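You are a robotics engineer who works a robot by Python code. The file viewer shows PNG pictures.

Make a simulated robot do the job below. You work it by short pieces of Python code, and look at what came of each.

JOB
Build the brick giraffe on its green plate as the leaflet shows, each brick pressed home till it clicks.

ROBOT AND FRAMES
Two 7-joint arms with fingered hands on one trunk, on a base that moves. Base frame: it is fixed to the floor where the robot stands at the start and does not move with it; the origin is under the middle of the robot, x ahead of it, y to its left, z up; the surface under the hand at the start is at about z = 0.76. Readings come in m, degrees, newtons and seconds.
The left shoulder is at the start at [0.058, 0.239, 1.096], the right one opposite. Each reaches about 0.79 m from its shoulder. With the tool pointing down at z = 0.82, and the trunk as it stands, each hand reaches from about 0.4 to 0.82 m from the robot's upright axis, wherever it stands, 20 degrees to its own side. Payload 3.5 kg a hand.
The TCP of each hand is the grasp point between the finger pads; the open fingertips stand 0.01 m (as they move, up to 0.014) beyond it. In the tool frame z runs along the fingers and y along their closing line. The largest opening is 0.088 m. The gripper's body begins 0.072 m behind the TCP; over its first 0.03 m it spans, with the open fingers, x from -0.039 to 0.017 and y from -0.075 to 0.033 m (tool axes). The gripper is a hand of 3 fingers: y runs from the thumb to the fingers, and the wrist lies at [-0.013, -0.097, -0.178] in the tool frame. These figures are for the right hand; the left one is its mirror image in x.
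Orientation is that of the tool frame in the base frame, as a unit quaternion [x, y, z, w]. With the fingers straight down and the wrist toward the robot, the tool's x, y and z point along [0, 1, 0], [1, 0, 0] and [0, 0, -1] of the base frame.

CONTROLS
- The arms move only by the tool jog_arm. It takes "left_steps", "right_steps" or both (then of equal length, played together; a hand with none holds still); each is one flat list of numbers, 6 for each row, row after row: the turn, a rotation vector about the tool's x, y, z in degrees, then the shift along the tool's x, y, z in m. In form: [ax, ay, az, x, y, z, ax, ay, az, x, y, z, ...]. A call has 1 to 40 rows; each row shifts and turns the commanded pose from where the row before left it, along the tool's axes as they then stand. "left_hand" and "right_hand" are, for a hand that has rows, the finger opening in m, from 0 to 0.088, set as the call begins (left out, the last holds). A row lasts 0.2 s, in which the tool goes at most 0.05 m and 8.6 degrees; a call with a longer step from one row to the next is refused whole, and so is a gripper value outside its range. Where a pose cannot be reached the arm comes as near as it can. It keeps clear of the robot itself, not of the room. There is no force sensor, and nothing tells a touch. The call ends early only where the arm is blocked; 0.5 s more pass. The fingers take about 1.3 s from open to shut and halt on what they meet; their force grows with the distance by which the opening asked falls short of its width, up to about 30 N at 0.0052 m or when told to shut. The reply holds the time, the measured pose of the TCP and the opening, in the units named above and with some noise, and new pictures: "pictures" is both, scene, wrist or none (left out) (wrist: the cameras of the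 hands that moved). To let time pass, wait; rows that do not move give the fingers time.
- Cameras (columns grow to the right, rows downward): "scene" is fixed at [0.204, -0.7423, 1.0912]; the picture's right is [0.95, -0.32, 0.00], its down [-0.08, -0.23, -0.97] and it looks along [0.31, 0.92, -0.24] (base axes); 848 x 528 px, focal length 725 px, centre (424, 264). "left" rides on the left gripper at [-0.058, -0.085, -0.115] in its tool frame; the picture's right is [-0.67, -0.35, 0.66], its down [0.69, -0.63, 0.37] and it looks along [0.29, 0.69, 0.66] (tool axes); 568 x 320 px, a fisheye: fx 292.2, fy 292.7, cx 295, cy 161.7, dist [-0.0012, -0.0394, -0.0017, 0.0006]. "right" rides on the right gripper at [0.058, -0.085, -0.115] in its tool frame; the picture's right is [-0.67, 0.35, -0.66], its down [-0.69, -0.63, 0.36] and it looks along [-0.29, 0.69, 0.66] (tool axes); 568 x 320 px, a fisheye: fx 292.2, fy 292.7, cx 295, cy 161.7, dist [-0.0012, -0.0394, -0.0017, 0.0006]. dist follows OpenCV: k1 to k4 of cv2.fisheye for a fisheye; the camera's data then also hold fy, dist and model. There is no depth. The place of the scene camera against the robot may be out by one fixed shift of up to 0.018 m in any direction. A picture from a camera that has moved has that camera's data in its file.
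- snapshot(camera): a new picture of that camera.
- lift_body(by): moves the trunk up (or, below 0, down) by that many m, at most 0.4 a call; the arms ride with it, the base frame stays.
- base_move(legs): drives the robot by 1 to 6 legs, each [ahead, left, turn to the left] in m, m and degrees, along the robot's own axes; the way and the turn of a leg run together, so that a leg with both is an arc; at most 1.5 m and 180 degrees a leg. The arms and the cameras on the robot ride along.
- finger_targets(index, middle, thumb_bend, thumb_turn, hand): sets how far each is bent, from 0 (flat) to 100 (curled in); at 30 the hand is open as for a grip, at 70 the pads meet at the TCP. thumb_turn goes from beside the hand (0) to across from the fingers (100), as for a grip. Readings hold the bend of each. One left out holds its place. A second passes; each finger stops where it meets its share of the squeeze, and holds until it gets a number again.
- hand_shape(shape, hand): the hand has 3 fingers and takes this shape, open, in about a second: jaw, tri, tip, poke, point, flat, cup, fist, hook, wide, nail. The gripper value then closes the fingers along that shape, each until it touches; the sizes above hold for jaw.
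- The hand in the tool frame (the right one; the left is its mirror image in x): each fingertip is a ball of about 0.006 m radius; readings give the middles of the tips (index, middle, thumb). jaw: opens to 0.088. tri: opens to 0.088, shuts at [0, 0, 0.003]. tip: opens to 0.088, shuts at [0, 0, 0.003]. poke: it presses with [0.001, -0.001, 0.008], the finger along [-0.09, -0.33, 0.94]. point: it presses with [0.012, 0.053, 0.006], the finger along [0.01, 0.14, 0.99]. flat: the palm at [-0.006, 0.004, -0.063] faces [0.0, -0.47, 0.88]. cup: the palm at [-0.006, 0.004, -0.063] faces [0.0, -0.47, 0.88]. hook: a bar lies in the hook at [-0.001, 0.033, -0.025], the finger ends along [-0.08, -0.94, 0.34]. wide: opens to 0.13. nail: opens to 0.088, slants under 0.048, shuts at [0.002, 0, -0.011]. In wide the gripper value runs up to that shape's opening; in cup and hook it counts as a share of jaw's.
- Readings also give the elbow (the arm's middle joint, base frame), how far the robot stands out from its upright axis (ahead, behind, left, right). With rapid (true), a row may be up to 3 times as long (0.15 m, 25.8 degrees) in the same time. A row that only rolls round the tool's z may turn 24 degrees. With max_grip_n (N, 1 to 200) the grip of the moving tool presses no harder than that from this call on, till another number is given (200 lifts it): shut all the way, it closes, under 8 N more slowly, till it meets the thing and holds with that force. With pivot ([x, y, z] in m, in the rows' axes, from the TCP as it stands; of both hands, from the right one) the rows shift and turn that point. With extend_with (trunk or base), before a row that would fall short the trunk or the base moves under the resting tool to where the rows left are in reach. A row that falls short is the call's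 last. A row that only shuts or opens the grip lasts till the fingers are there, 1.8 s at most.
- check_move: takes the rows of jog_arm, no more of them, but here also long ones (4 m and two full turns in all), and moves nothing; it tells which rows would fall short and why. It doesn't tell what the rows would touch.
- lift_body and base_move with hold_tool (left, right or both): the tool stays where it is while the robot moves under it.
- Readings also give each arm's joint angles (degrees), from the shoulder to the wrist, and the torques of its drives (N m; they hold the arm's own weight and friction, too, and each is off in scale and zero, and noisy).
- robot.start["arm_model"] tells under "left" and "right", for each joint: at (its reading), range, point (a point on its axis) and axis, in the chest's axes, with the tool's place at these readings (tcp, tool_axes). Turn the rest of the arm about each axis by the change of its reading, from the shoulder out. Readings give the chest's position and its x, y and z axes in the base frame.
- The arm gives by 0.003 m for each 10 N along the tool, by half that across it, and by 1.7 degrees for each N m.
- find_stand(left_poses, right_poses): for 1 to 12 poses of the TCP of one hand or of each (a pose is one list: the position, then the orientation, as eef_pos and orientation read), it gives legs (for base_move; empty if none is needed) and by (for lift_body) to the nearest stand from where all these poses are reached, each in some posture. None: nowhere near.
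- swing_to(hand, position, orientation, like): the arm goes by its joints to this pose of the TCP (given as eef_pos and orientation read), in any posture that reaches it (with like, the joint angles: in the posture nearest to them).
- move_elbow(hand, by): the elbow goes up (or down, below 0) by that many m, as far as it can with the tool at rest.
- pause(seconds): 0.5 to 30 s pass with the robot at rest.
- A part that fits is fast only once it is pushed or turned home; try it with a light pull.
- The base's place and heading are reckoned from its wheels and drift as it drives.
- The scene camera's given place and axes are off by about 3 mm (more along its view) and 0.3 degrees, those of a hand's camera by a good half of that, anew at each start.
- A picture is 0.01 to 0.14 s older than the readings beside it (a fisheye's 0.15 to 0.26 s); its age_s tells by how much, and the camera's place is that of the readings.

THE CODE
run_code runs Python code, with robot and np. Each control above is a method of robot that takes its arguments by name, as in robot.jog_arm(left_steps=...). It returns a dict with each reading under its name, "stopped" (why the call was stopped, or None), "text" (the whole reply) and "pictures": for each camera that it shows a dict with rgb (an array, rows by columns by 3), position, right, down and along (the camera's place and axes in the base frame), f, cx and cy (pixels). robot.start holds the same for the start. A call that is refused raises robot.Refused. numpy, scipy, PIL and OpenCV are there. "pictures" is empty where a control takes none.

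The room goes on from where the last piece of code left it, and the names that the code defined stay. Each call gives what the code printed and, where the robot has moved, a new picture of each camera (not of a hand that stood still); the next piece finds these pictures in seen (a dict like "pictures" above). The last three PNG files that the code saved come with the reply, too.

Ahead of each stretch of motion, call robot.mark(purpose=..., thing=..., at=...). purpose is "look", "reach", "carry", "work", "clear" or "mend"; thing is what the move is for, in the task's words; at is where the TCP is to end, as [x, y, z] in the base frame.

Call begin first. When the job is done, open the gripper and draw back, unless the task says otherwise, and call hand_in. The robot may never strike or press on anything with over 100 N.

Request:
begin()

```text
The code runs in /workdir/runs/start0.
clock: 0.0
left_eef_pos: [0.3108, 0.415, 0.9957]
left_orientation: [0.708, 0.706, -0.001, -0.001]
left_grip_width: 0.0877
left_shape: jaw
left_bend: [30.0, 30.0, 30.0, 97.0]
left_fingertips: [[-0.0054, 0.0488, 0.0019], [0.0092, 0.0498, 0.0037], [-0.0001, -0.0502, 0.0011]]
left_joint angles: [-45.2, 72.3, 75.2, 140.0, 113.4, -86.2, 51.4]
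left_joint torques: [-0.75, 6.01, 5.08, -0.74, -0.09, 0.23, 0.02]
left_elbow: [-0.0466, 0.5225, 1.0885]
right_eef_pos: [0.4833, 0.0031, 1.0027]
right_orientation: [0.707, 0.707, 0.0, 0.0]
right_grip_width: 0.0876
right_shape: jaw
right_bend: [30.0, 30.0, 30.0, 97.0]
right_fingertips: [[0.0048, 0.0489, 0.0018], [-0.0098, 0.0496, 0.0028], [0.0011, -0.05, 0.0011]]
right_joint angles: [141.9, 41.2, -110.0, 113.0, -115.9, 71.1, -96.7]
right_joint torques: [11.29, 4.01, 4.77, -4.08, -0.22, 0.02, 0.08]
right_elbow: [0.3171, -0.2574, 1.3146]
trunk travel left (down, up): [-0.175, 0.28]
robot x, y, heading: [-0.0025, -0.0005, 0.2]
stands out: [0.548, 0.23, 0.59, 0.325]
chest position: [0.0346, 0.0015, 1.0955]
chest axes: [[0.9783, -0.0003, -0.2072], [0.0, 1.0, -0.0015], [0.2072, 0.0015, 0.9783]]
at 0 s; pictures: scene, right, left
```

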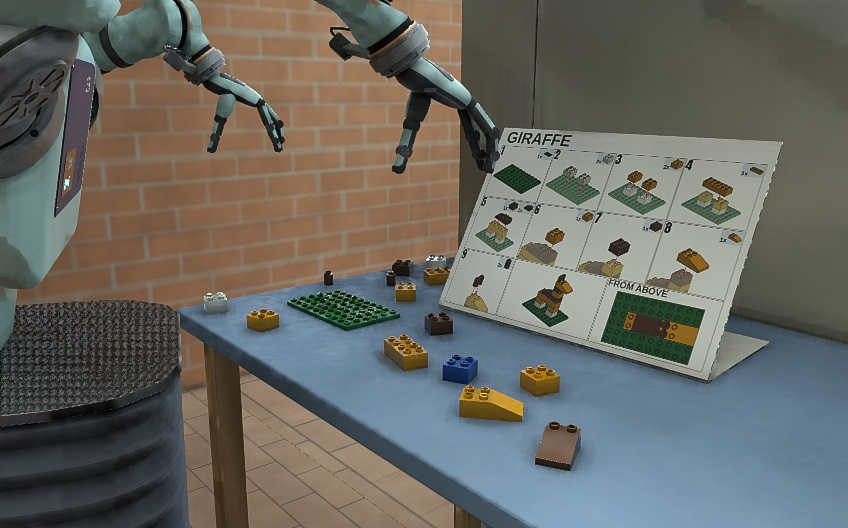

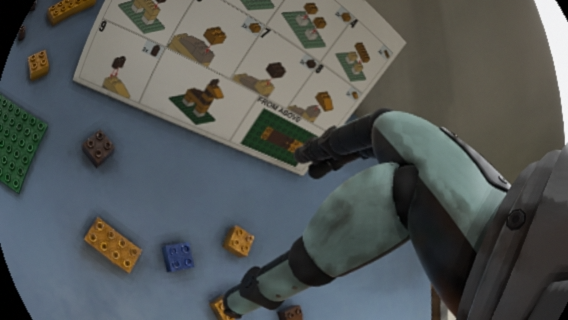

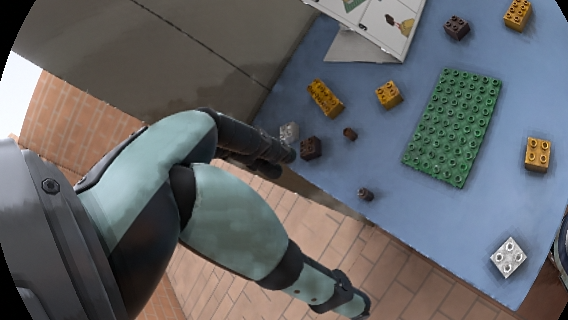

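```python
from PIL import Image
import cv2, os
print(os.getcwd())
print(robot.start.keys())
P=robot.start['pictures']
for k,v in P.items():
    print(k,{a:b for a,b in v.items() if a!='rgb'})
    Image.fromarray(v['rgb']).save(f'start_{k}.png')
im=Image.fromarray(P['scene']['rgb'])
im.crop((430,115,800,390)).resize((370*4,275*4),Image.LANCZOS).save('a.png')
im.crop((180,230,620,490)).resize((440*4,260*4),Image.LANCZOS).save('b.png')
print(robot.start['arm_model'])
print([a for a in dir(robot) if not a.startswith('_')])
```

```text
/workdir/runs/start0
dict_keys(['stopped', 'text', 'clock', 'left_eef_pos', 'left_orientation', 'left_grip_width', 'left_shape', 'left_bend', 'left_fingertips', 'left_joint angles', 'left_joint torques', 'left_elbow', 'right_eef_pos', 'right_orientation', 'right_grip_width', 'right_shape', 'right_bend', 'right_fingertips', 'right_joint angles', 'right_joint torques', 'right_elbow', 'trunk travel left (down, up)', 'robot x, y, heading', 'stands out', 'chest position', 'chest axes', 'pictures', 'arm_model'])
scene {'position': array([ 0.204 , -0.7423,  1.0912]), 'right': array([ 0.9473, -0.3204,  0.    ]), 'down': array([-0.0766, -0.2264, -0.971 ]), 'along': array([ 0.3111,  0.9198, -0.239 ]), 'f': 725.3, 'cx': 424.0, 'cy': 264.0, 'age_s': 0.116}
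right {'position': array([0.4006, 0.0609, 1.1186]), 'right': array([ 0.3474, -0.6704,  0.6557]), 'down': array([-0.6315, -0.6841, -0.3648]), 'along': array([ 0.6931, -0.2874, -0.661 ]), 'f': 292.2, 'cx': 295.0, 'cy': 161.7, 'fy': 292.7, 'dist': array([-0.0012, -0.0394, -0.0017,  0.0006]), 'model': 'fisheye', 'age_s': 0.168}
left {'position': array([0.2263, 0.3576, 1.1114]), 'right': array([-0.3506, -0.6706, -0.6537]), 'down': array([-0.6286,  0.686 , -0.3665]), 'along': array([ 0.6942,  0.2825, -0.6621]), 'f': 292.2, 'cx': 295.0, 'cy': 161.7, 'fy': 292.7, 'dist': array([-0.0012, -0.0394, -0.0017,  0.0006]), 'model': 'fisheye', 'age_s': 0.21}
{'left': {'at': [-45.19, 72.35, 75.24, 140.0, 113.43, -86.17, 51.41], 'range': [[-66.0, 170.0], [-23.0, 147.0], [-147.0, 147.0], [2.0, 144.0], [-164.0, 164.0], [-164.0, 164.0], [-172.0, 172.0]], 'point': [[0.0372, 0.1713, 0.0011], [0.023, 0.237, 0.0067], [-0.0136, 0.3186, -0.0061], [-0.0776, 0.5209, -0.0207], [0.0032, 0.508, 0.0293], [0.1562, 0.4254, 0.1163], [0.1977, 0.4255, 0.0802]], 'axis': [[0.001, -0.9549, -0.297], [0.7063, 0.2109, -0.6758], [0.4052, -0.9032, 0.1417], [0.5352, 0.1087, -0.8377], [-0.7869, 0.4249, -0.4476], [-0.822, -0.539, -0.184], [-0.7549, -0.0005, 0.6558]], 'slides': [False, False, False, False, False, False, False], 'tcp': [0.288, 0.4129, -0.0375], 'tool_axes': [[0.001, 1.0, 0.0019], [0.9781, -0.0013, 0.2083], [0.2083, 0.0017, -0.9781]]}, 'right': {'at': [141.94, 41.25, -109.99, 113.04, -115.9, 71.14, -96.73], 'range': [[-66.0, 170.0], [-23.0, 147.0], [-147.0, 147.0], [2.0, 144.0], [-164.0, 164.0], [-164.0, 164.0], [-172.0, 172.0]], 'point': [[0.0373, -0.1747, 0.0005], [0.0495, -0.2316, 0.0345], [0.1002, -0.2477, 0.1075], [0.2331, -0.2608, 0.2731], [0.2762, -0.1782, 0.25], [0.3239, -0.0132, 0.1591], [0.3654,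 -0.0131, 0.1231]], 'axis': [[-0.0004, -0.9558, 0.2941], [0.7888, -0.1811, -0.5874], [0.5612, -0.178, 0.8083], [-0.6555, 0.5008, 0.5653], [0.2455, 0.8492, -0.4676], [-0.1857, 0.1047, -0.977], [0.7553, 0.0008, -0.6554]], 'slides': [False, False, False, False, False, False, False], 'tcp': [0.4558, -0.0002, 0.0055], 'tool_axes': [[0.0015, 1.0, 0.003], [0.978, -0.0021, 0.2087], [0.2088, 0.0026, -0.978]]}}
['Refused', 'start']
at 0 s; pictures: start_left.png, a.png, b.png
```

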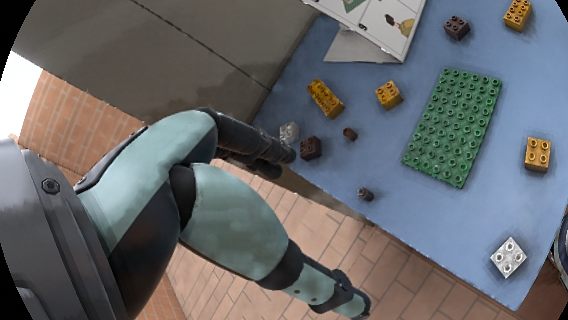

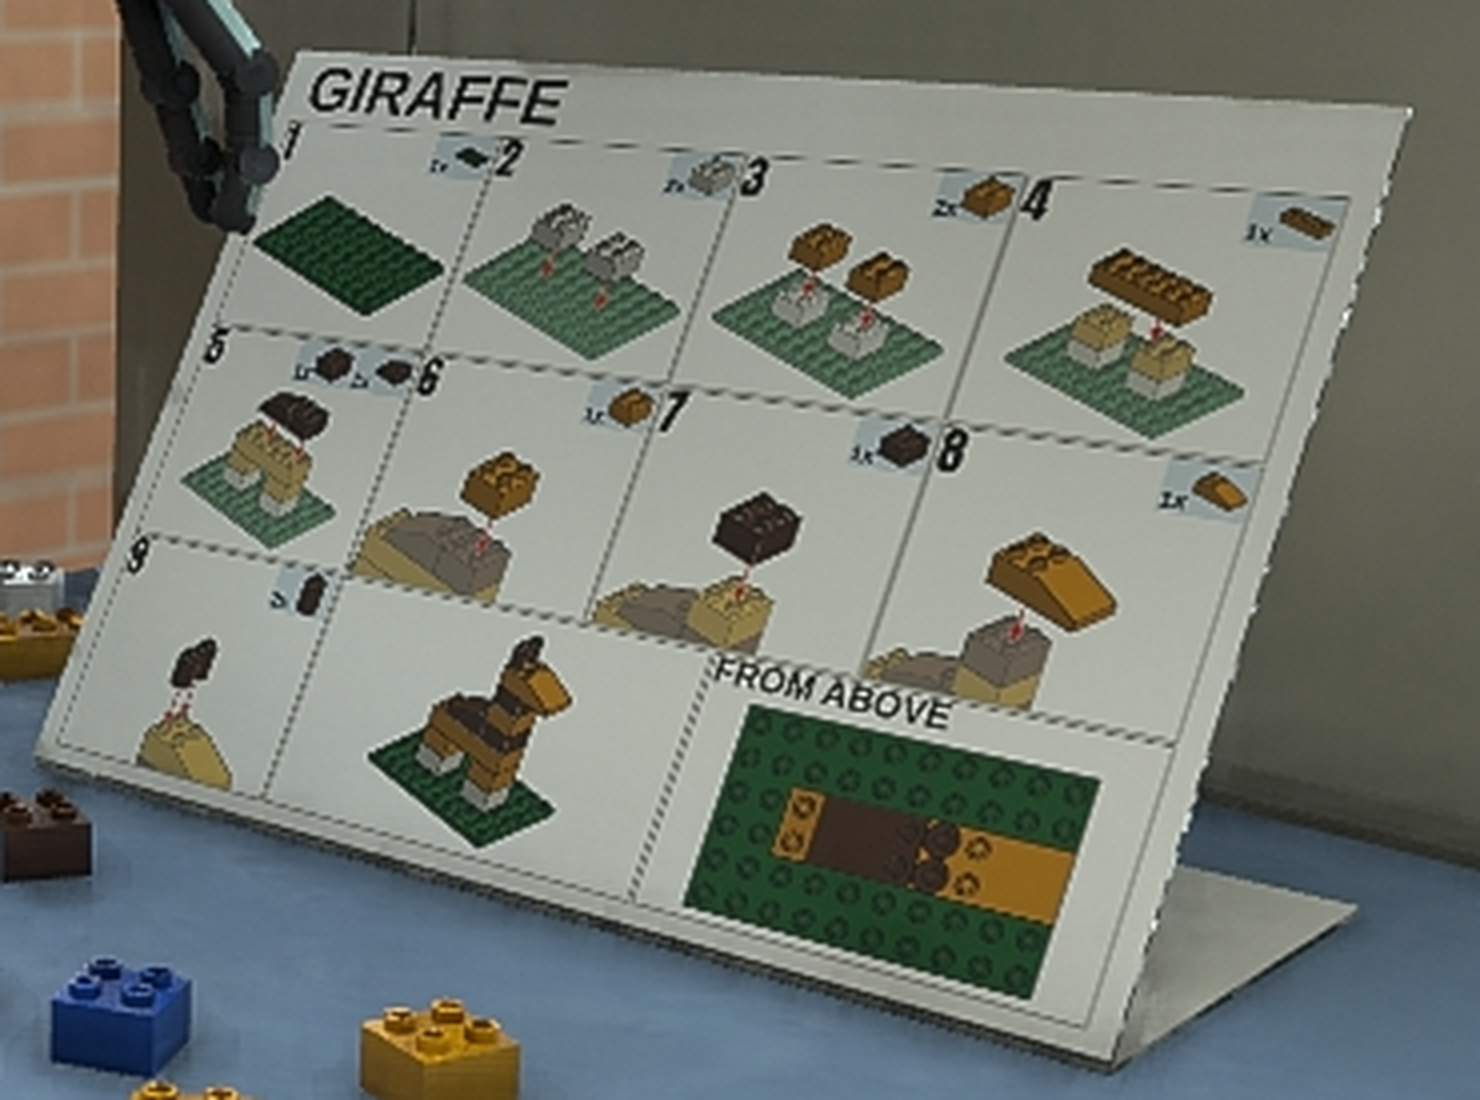

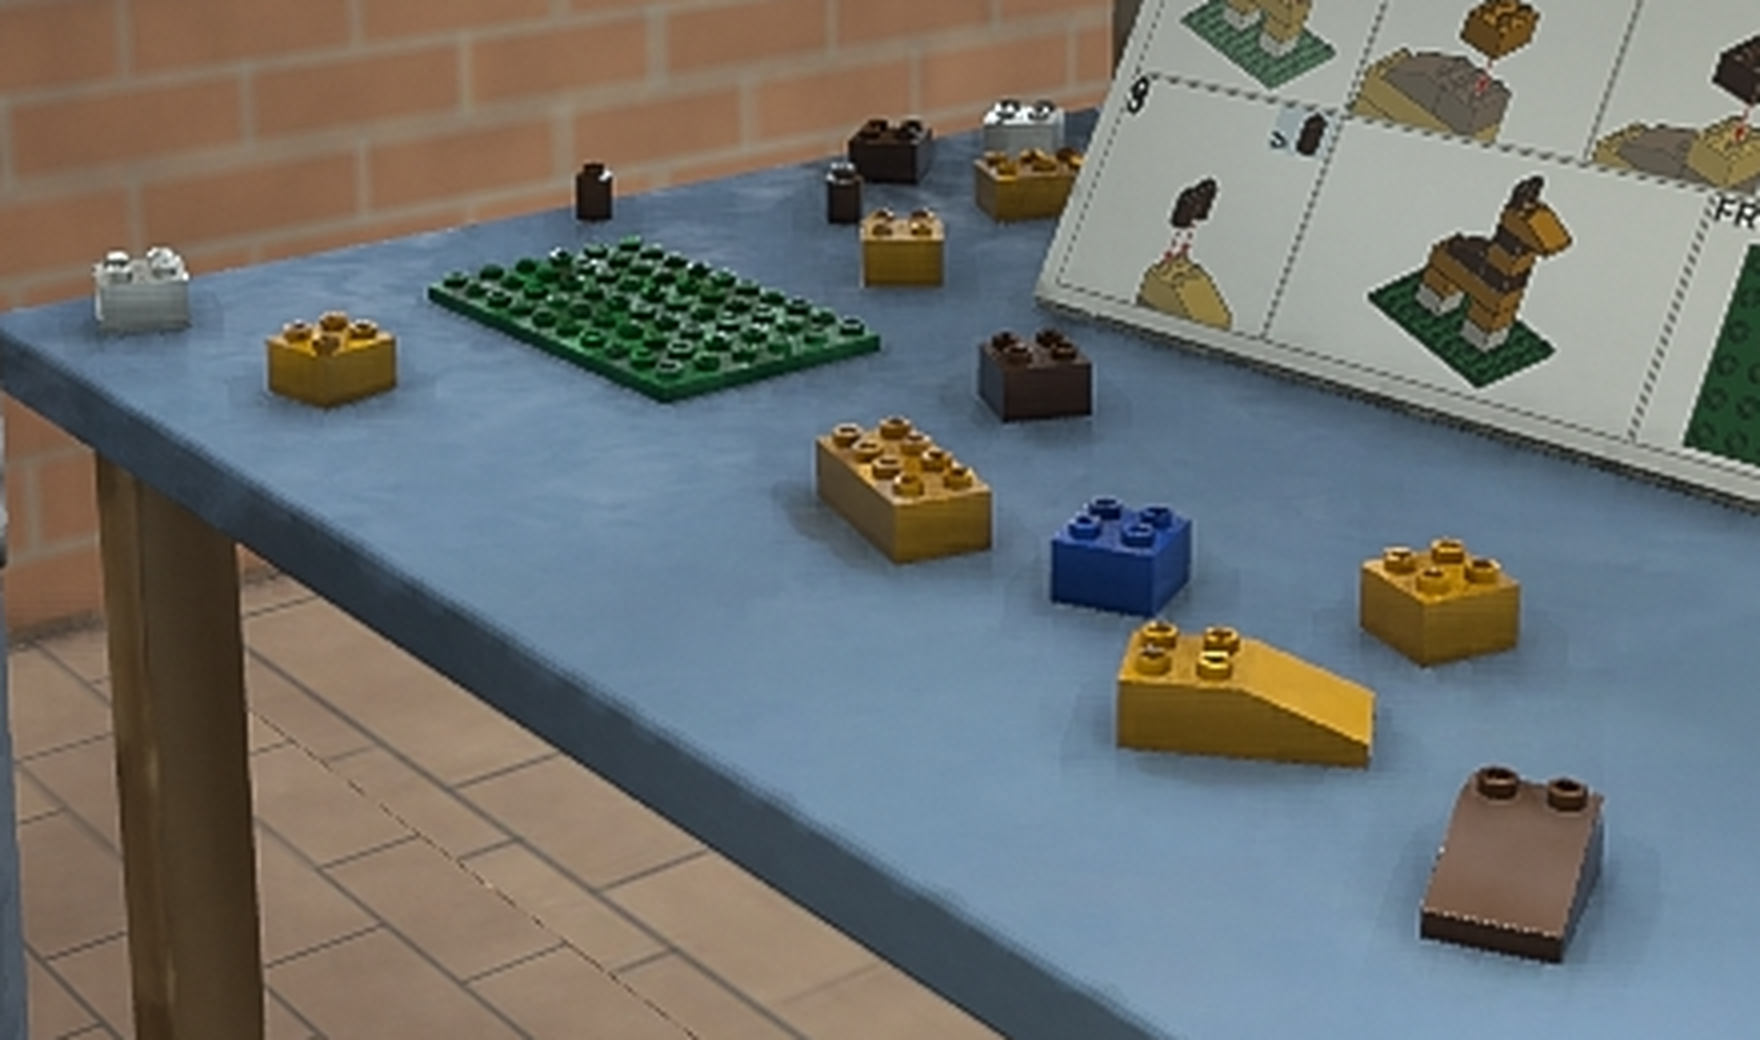

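```python
def snap(cam,n=1):
    ims=[];p=None
    for i in range(n):
        r=robot.snapshot(camera=cam)
        p=r['pictures'][cam]
        ims.append(p['rgb'].astype(np.float32))
    q=dict(p); q['rgb']=np.clip(np.mean(ims,0)+.5,0,255).astype(np.uint8); q['rgbf']=np.mean(ims,0); q['std']=np.std(ims,0).mean()
    return q,r
S0,r=snap('scene',8)
print(S0['std'], r.keys(), r['clock'] if 'clock' in r else None)
R0,r=snap('right',8); L0,r=snap('left',8)
print(R0['std'],L0['std'],R0['position'],L0['position'])
src=np.float32([[430+297/4,115+50/4],[430+1412/4,115+108/4],[430+1113/4,115+1060/4],[430+35/4,115+757/4]])-0.5
W,H=1680,1188
M=cv2.getPerspectiveTransform(src,np.float32([[0,0],[W,0],[W,H],[0,H]]))
LF=cv2.warpPerspective(S0['rgbf'],M,(W,H),flags=cv2.INTER_LANCZOS4)
Image.fromarray(np.clip(LF*1.5,0,255).astype(np.uint8)).save('a.png')
Image.fromarray(R0['rgb']).resize((568*3,320*3),Image.LANCZOS).save('b.png')
Image.fromarray(L0['rgb']).resize((568*3,320*3),Image.LANCZOS).save('c.png')
```

```text
0.6903014 dict_keys(['stopped', 'text', 'taken', 'pictures']) None
3.8489213 4.318989 [0.4006 0.0609 1.1186] [0.2263 0.3576 1.1114]
at 0 s; pictures: a.png, b.png, c.png
```

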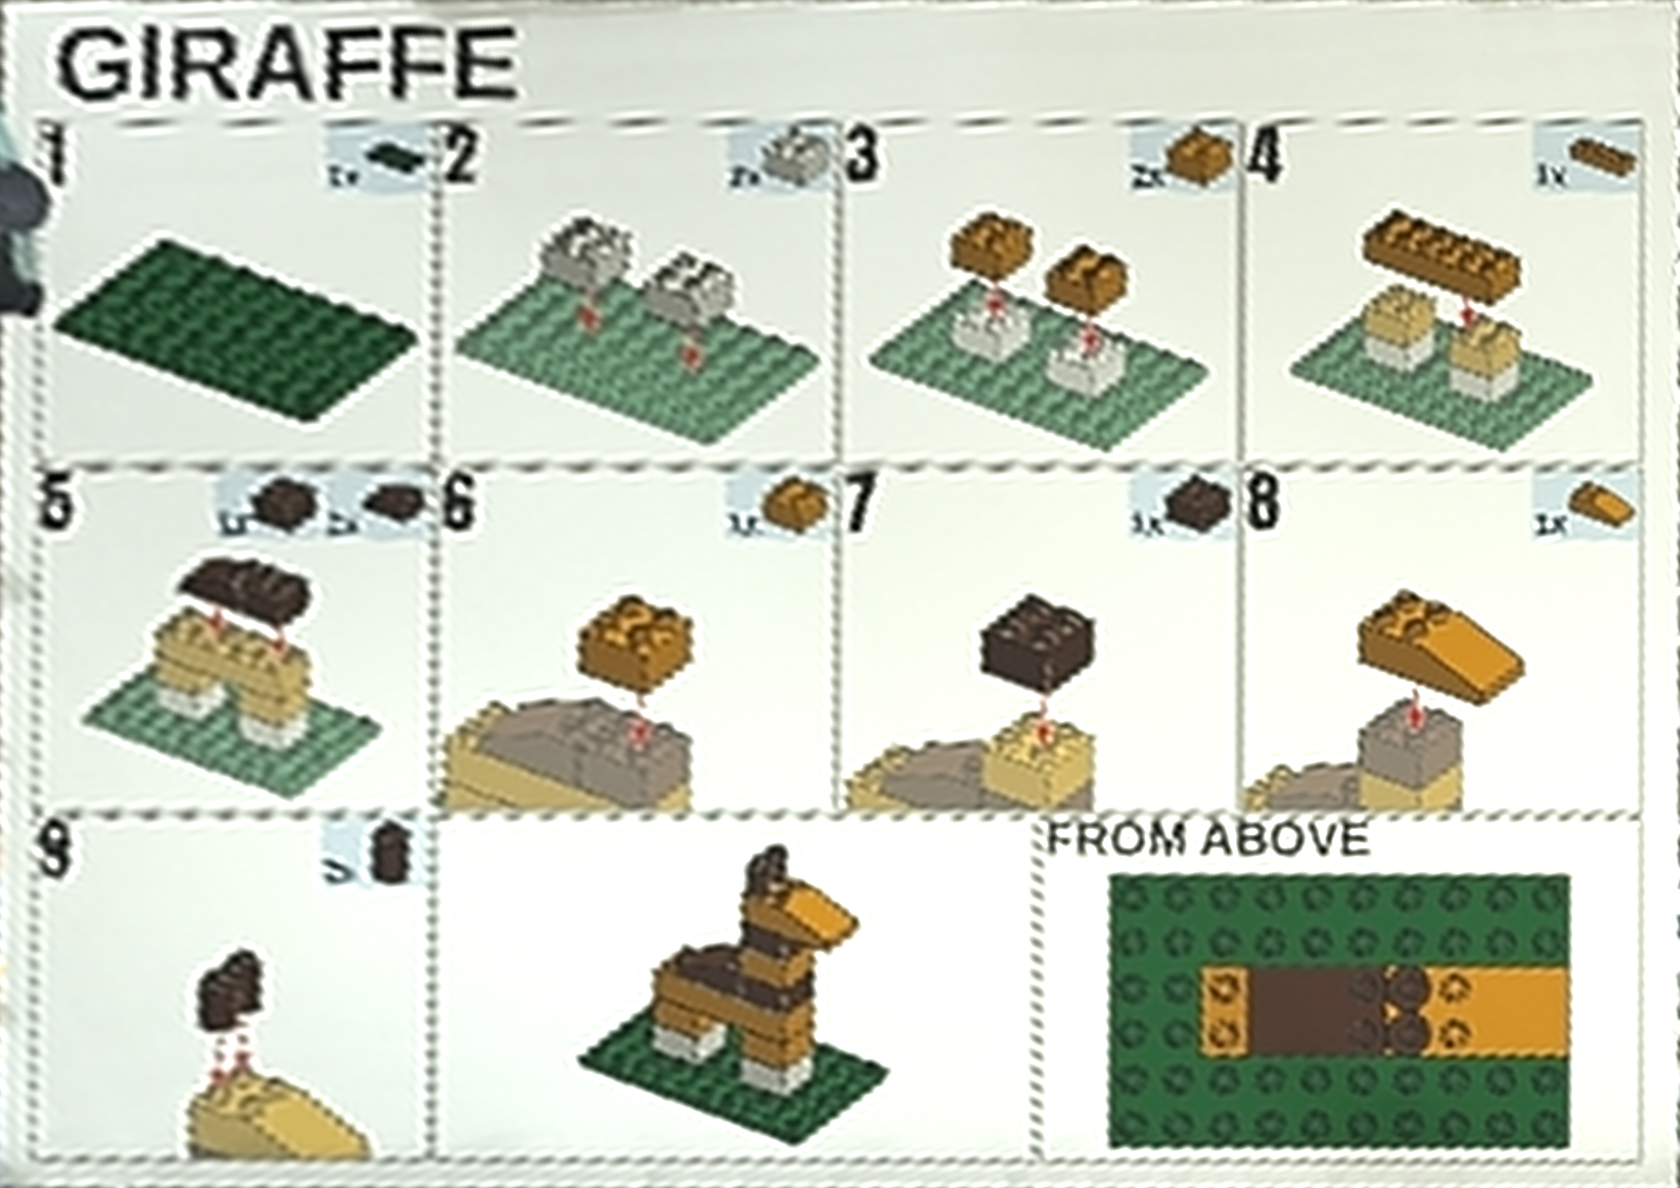

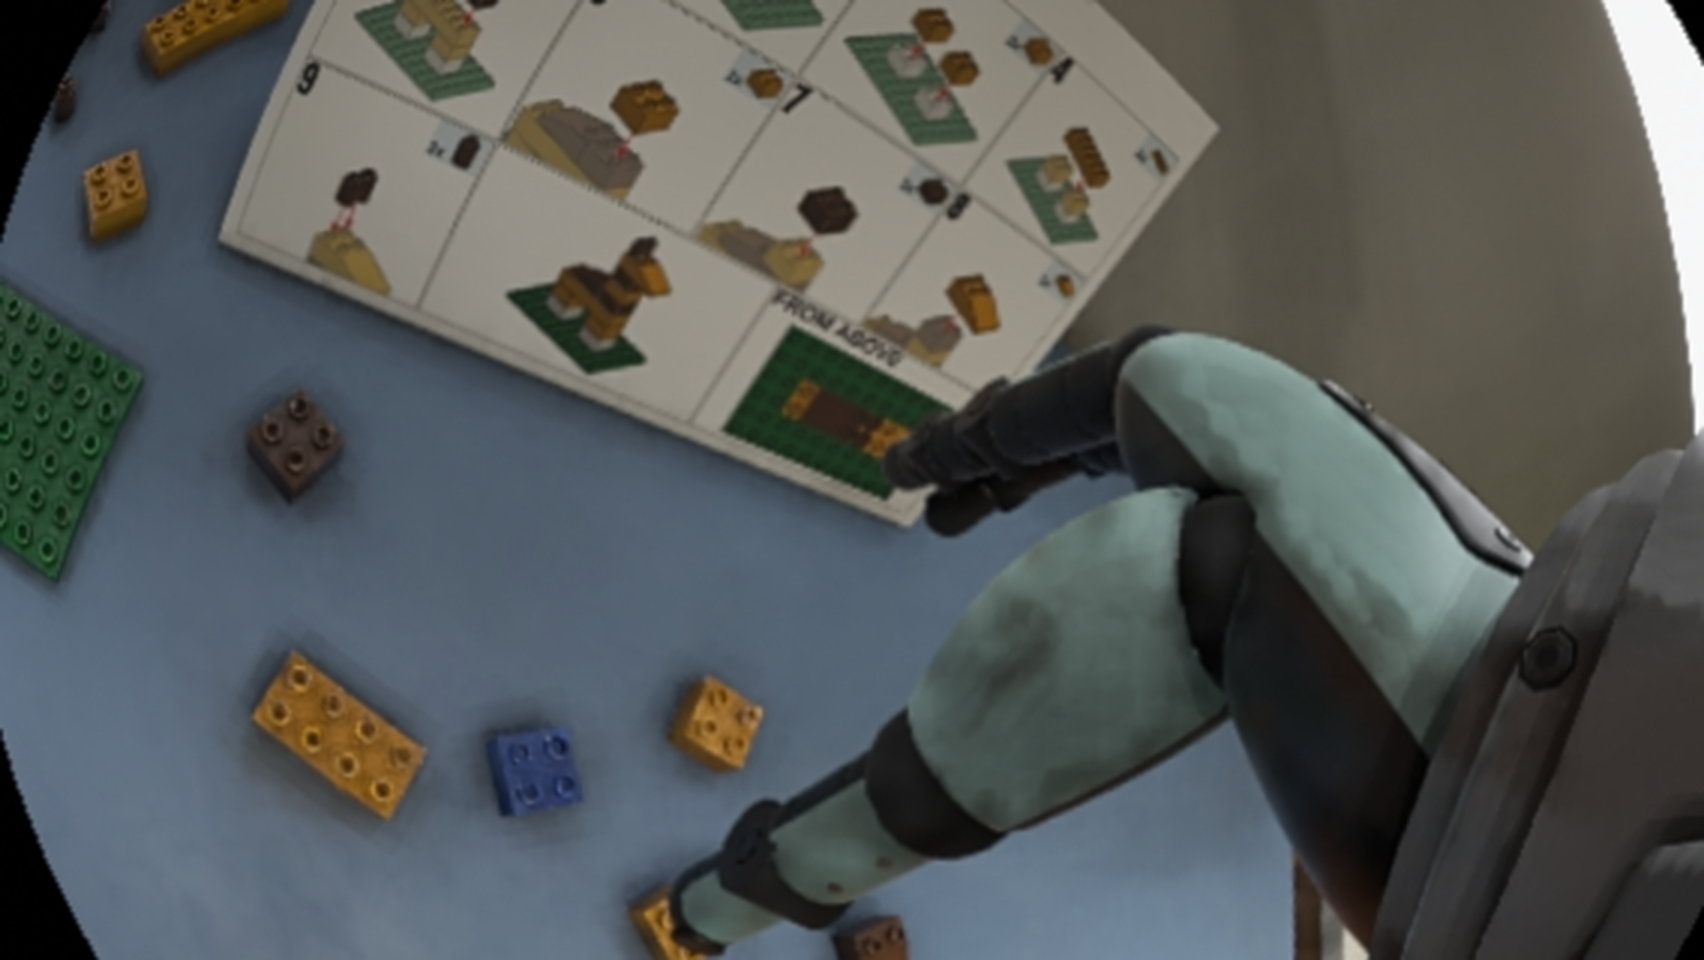

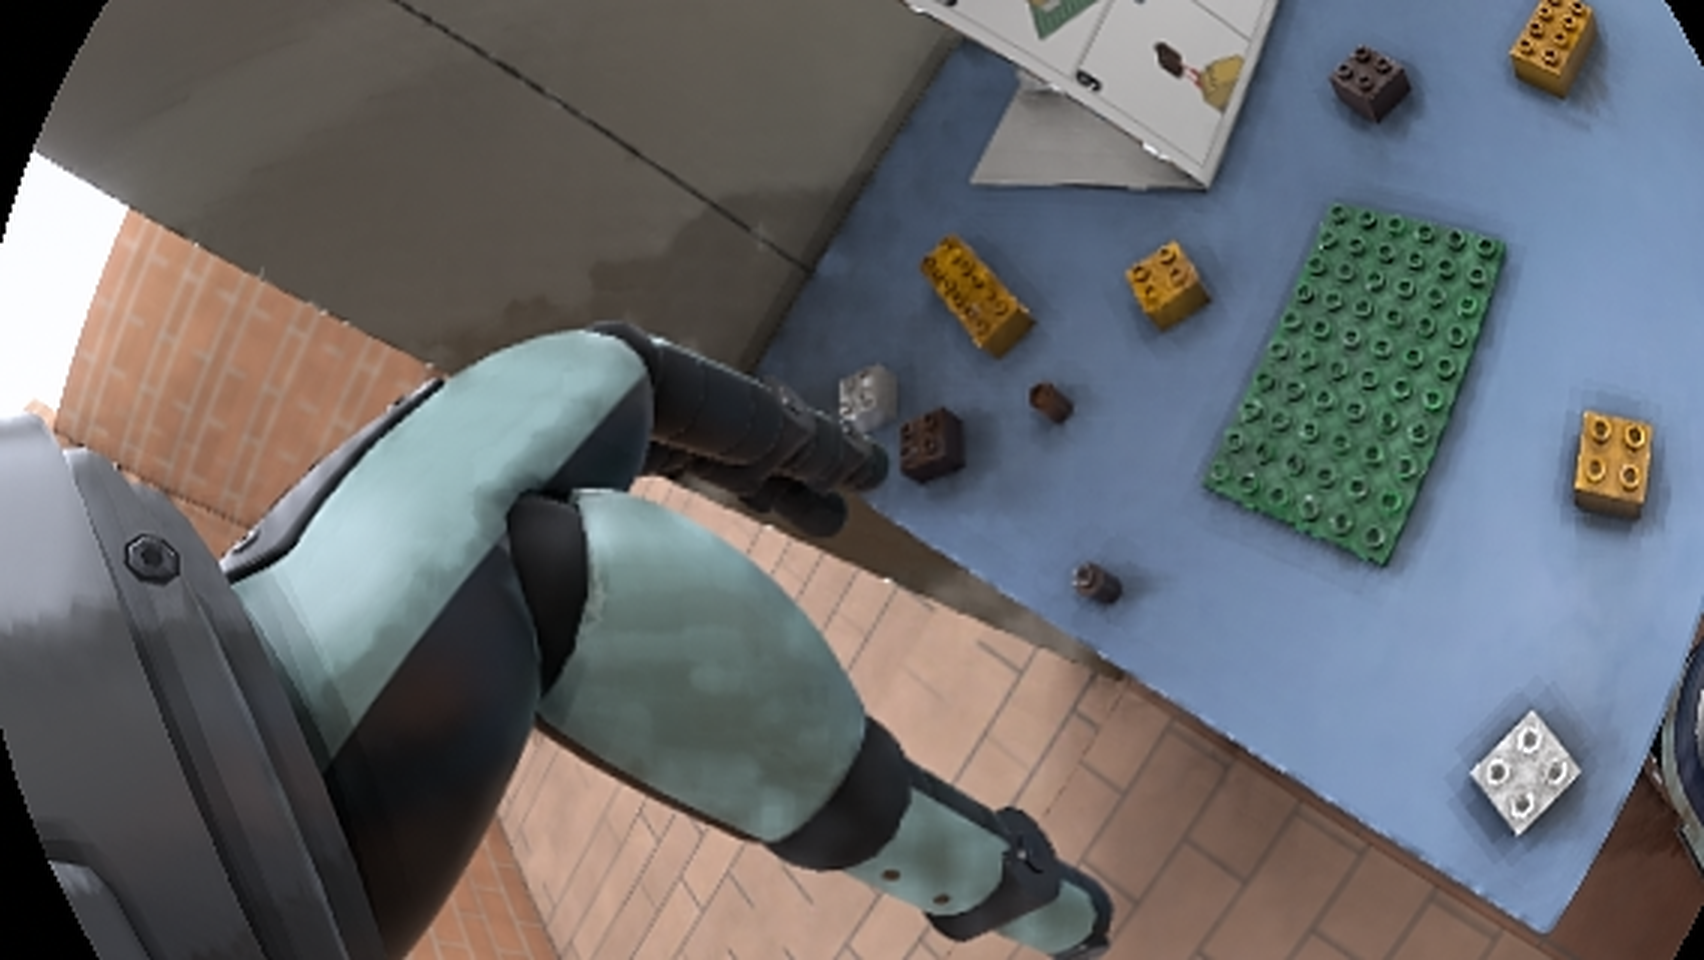

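```python
from scipy.spatial.transform import Rotation as Rot
from scipy.optimize import least_squares
from scipy import ndimage
np.set_printoptions(precision=4,suppress=True,linewidth=160)
def camR(c):
    R=np.array([c['right'],c['down'],c['along']],float)
    u,s,vt=np.linalg.svd(R); return u@vt
def proj(c,X):
    X=np.asarray(X,float); Y=(X-c['position'])@camR(c).T
    if c.get('model')=='fisheye':
        r=np.hypot(Y[...,0],Y[...,1])+1e-12; th=np.arctan2(r,Y[...,2]); k=c['dist']
        td=th*(1+k[0]*th**2+k[1]*th**4+k[2]*th**6+k[3]*th**8)
        return np.stack([c['f']*td*Y[...,0]/r+c['cx'],c['fy']*td*Y[...,1]/r+c['cy']],-1)
    return np.stack([c['f']*Y[...,0]/Y[...,2]+c['cx'],c['f']*Y[...,1]/Y[...,2]+c['cy']],-1)
def ray(c,uv):
    uv=np.asarray(uv,float)
    if c.get('model')=='fisheye':
        a=(uv[...,0]-c['cx'])/c['f']; b=(uv[...,1]-c['cy'])/c['fy']; td=np.hypot(a,b)+1e-12; th=td.copy(); k=c['dist']
        for i in range(20):
            f=th*(1+k[0]*th**2+k[1]*th**4+k[2]*th**6+k[3]*th**8)-td
            df=1+3*k[0]*th**2+5*k[1]*th**4+7*k[2]*th**6+9*k[3]*th**8
            th=th-f/np.maximum(df,0.2)
        d=np.stack([np.sin(th)*a/td,np.sin(th)*b/td,np.cos(th)],-1)
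    else:
        d=np.stack([(uv[...,0]-c['cx'])/c['f'],(uv[...,1]-c['cy'])/c['f'],np.ones(uv.shape[:-1])],-1)
        d/=np.linalg.norm(d,axis=-1,keepdims=True)
    return d@camR(c)
def onz(c,uv,z):
    d=ray(c,uv); t=(z-c['position'][2])/d[...,2]; return c['position']+d*t[...,None]
def topview(c,z,x0,x1,y0,y1,res=0.0005,grid=0.05,gain=1.0):
    xs=np.arange(x1,x0,-res); ys=np.arange(y1,y0,-res)
    X=np.stack(np.broadcast_arrays(xs[:,None],ys[None,:],np.array(z)),-1)
    uv=proj(c,X).astype(np.float32)
    im=cv2.remap(c['rgb'],uv[...,0],uv[...,1],cv2.INTER_CUBIC)
    im=np.clip(im*gain,0,255).astype(np.uint8).copy()
    if grid:
        for x in np.arange(np.ceil(x0/grid)*grid,x1,grid):
            i=int(round((x1-x)/res)); cv2.line(im,(0,i),(12,i),(255,255,0),1); cv2.putText(im,f'{x:.2f}',(14,i+4),0,0.4,(255,255,0),1)
            for y in np.arange(np.ceil(y0/grid)*grid,y1,grid):
                j=int(round((y1-y)/res)); cv2.drawMarker(im,(j,i),(255,255,0),cv2.MARKER_CROSS,6,1)
        for y in np.arange(np.ceil(y0/grid)*grid,y1,grid):
            j=int(round((y1-y)/res)); cv2.putText(im,f'{y:.2f}',(j-14,14),0,0.4,(255,255,0),1)
    return im
def save(im,n): Image.fromarray(im).save(n)
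save(topview(L0,0.779,0.25,0.85,-0.4,0.5,0.0006),'a.png')
save(topview(R0,0.779,0.25,0.85,-0.4,0.5,0.0006,gain=1.3),'b.png')
save(topview(S0,0.779,0.25,0.85,-0.4,0.5,0.0006),'c.png')
```

```text
at 0 s; pictures: a.png, b.png, c.png
```

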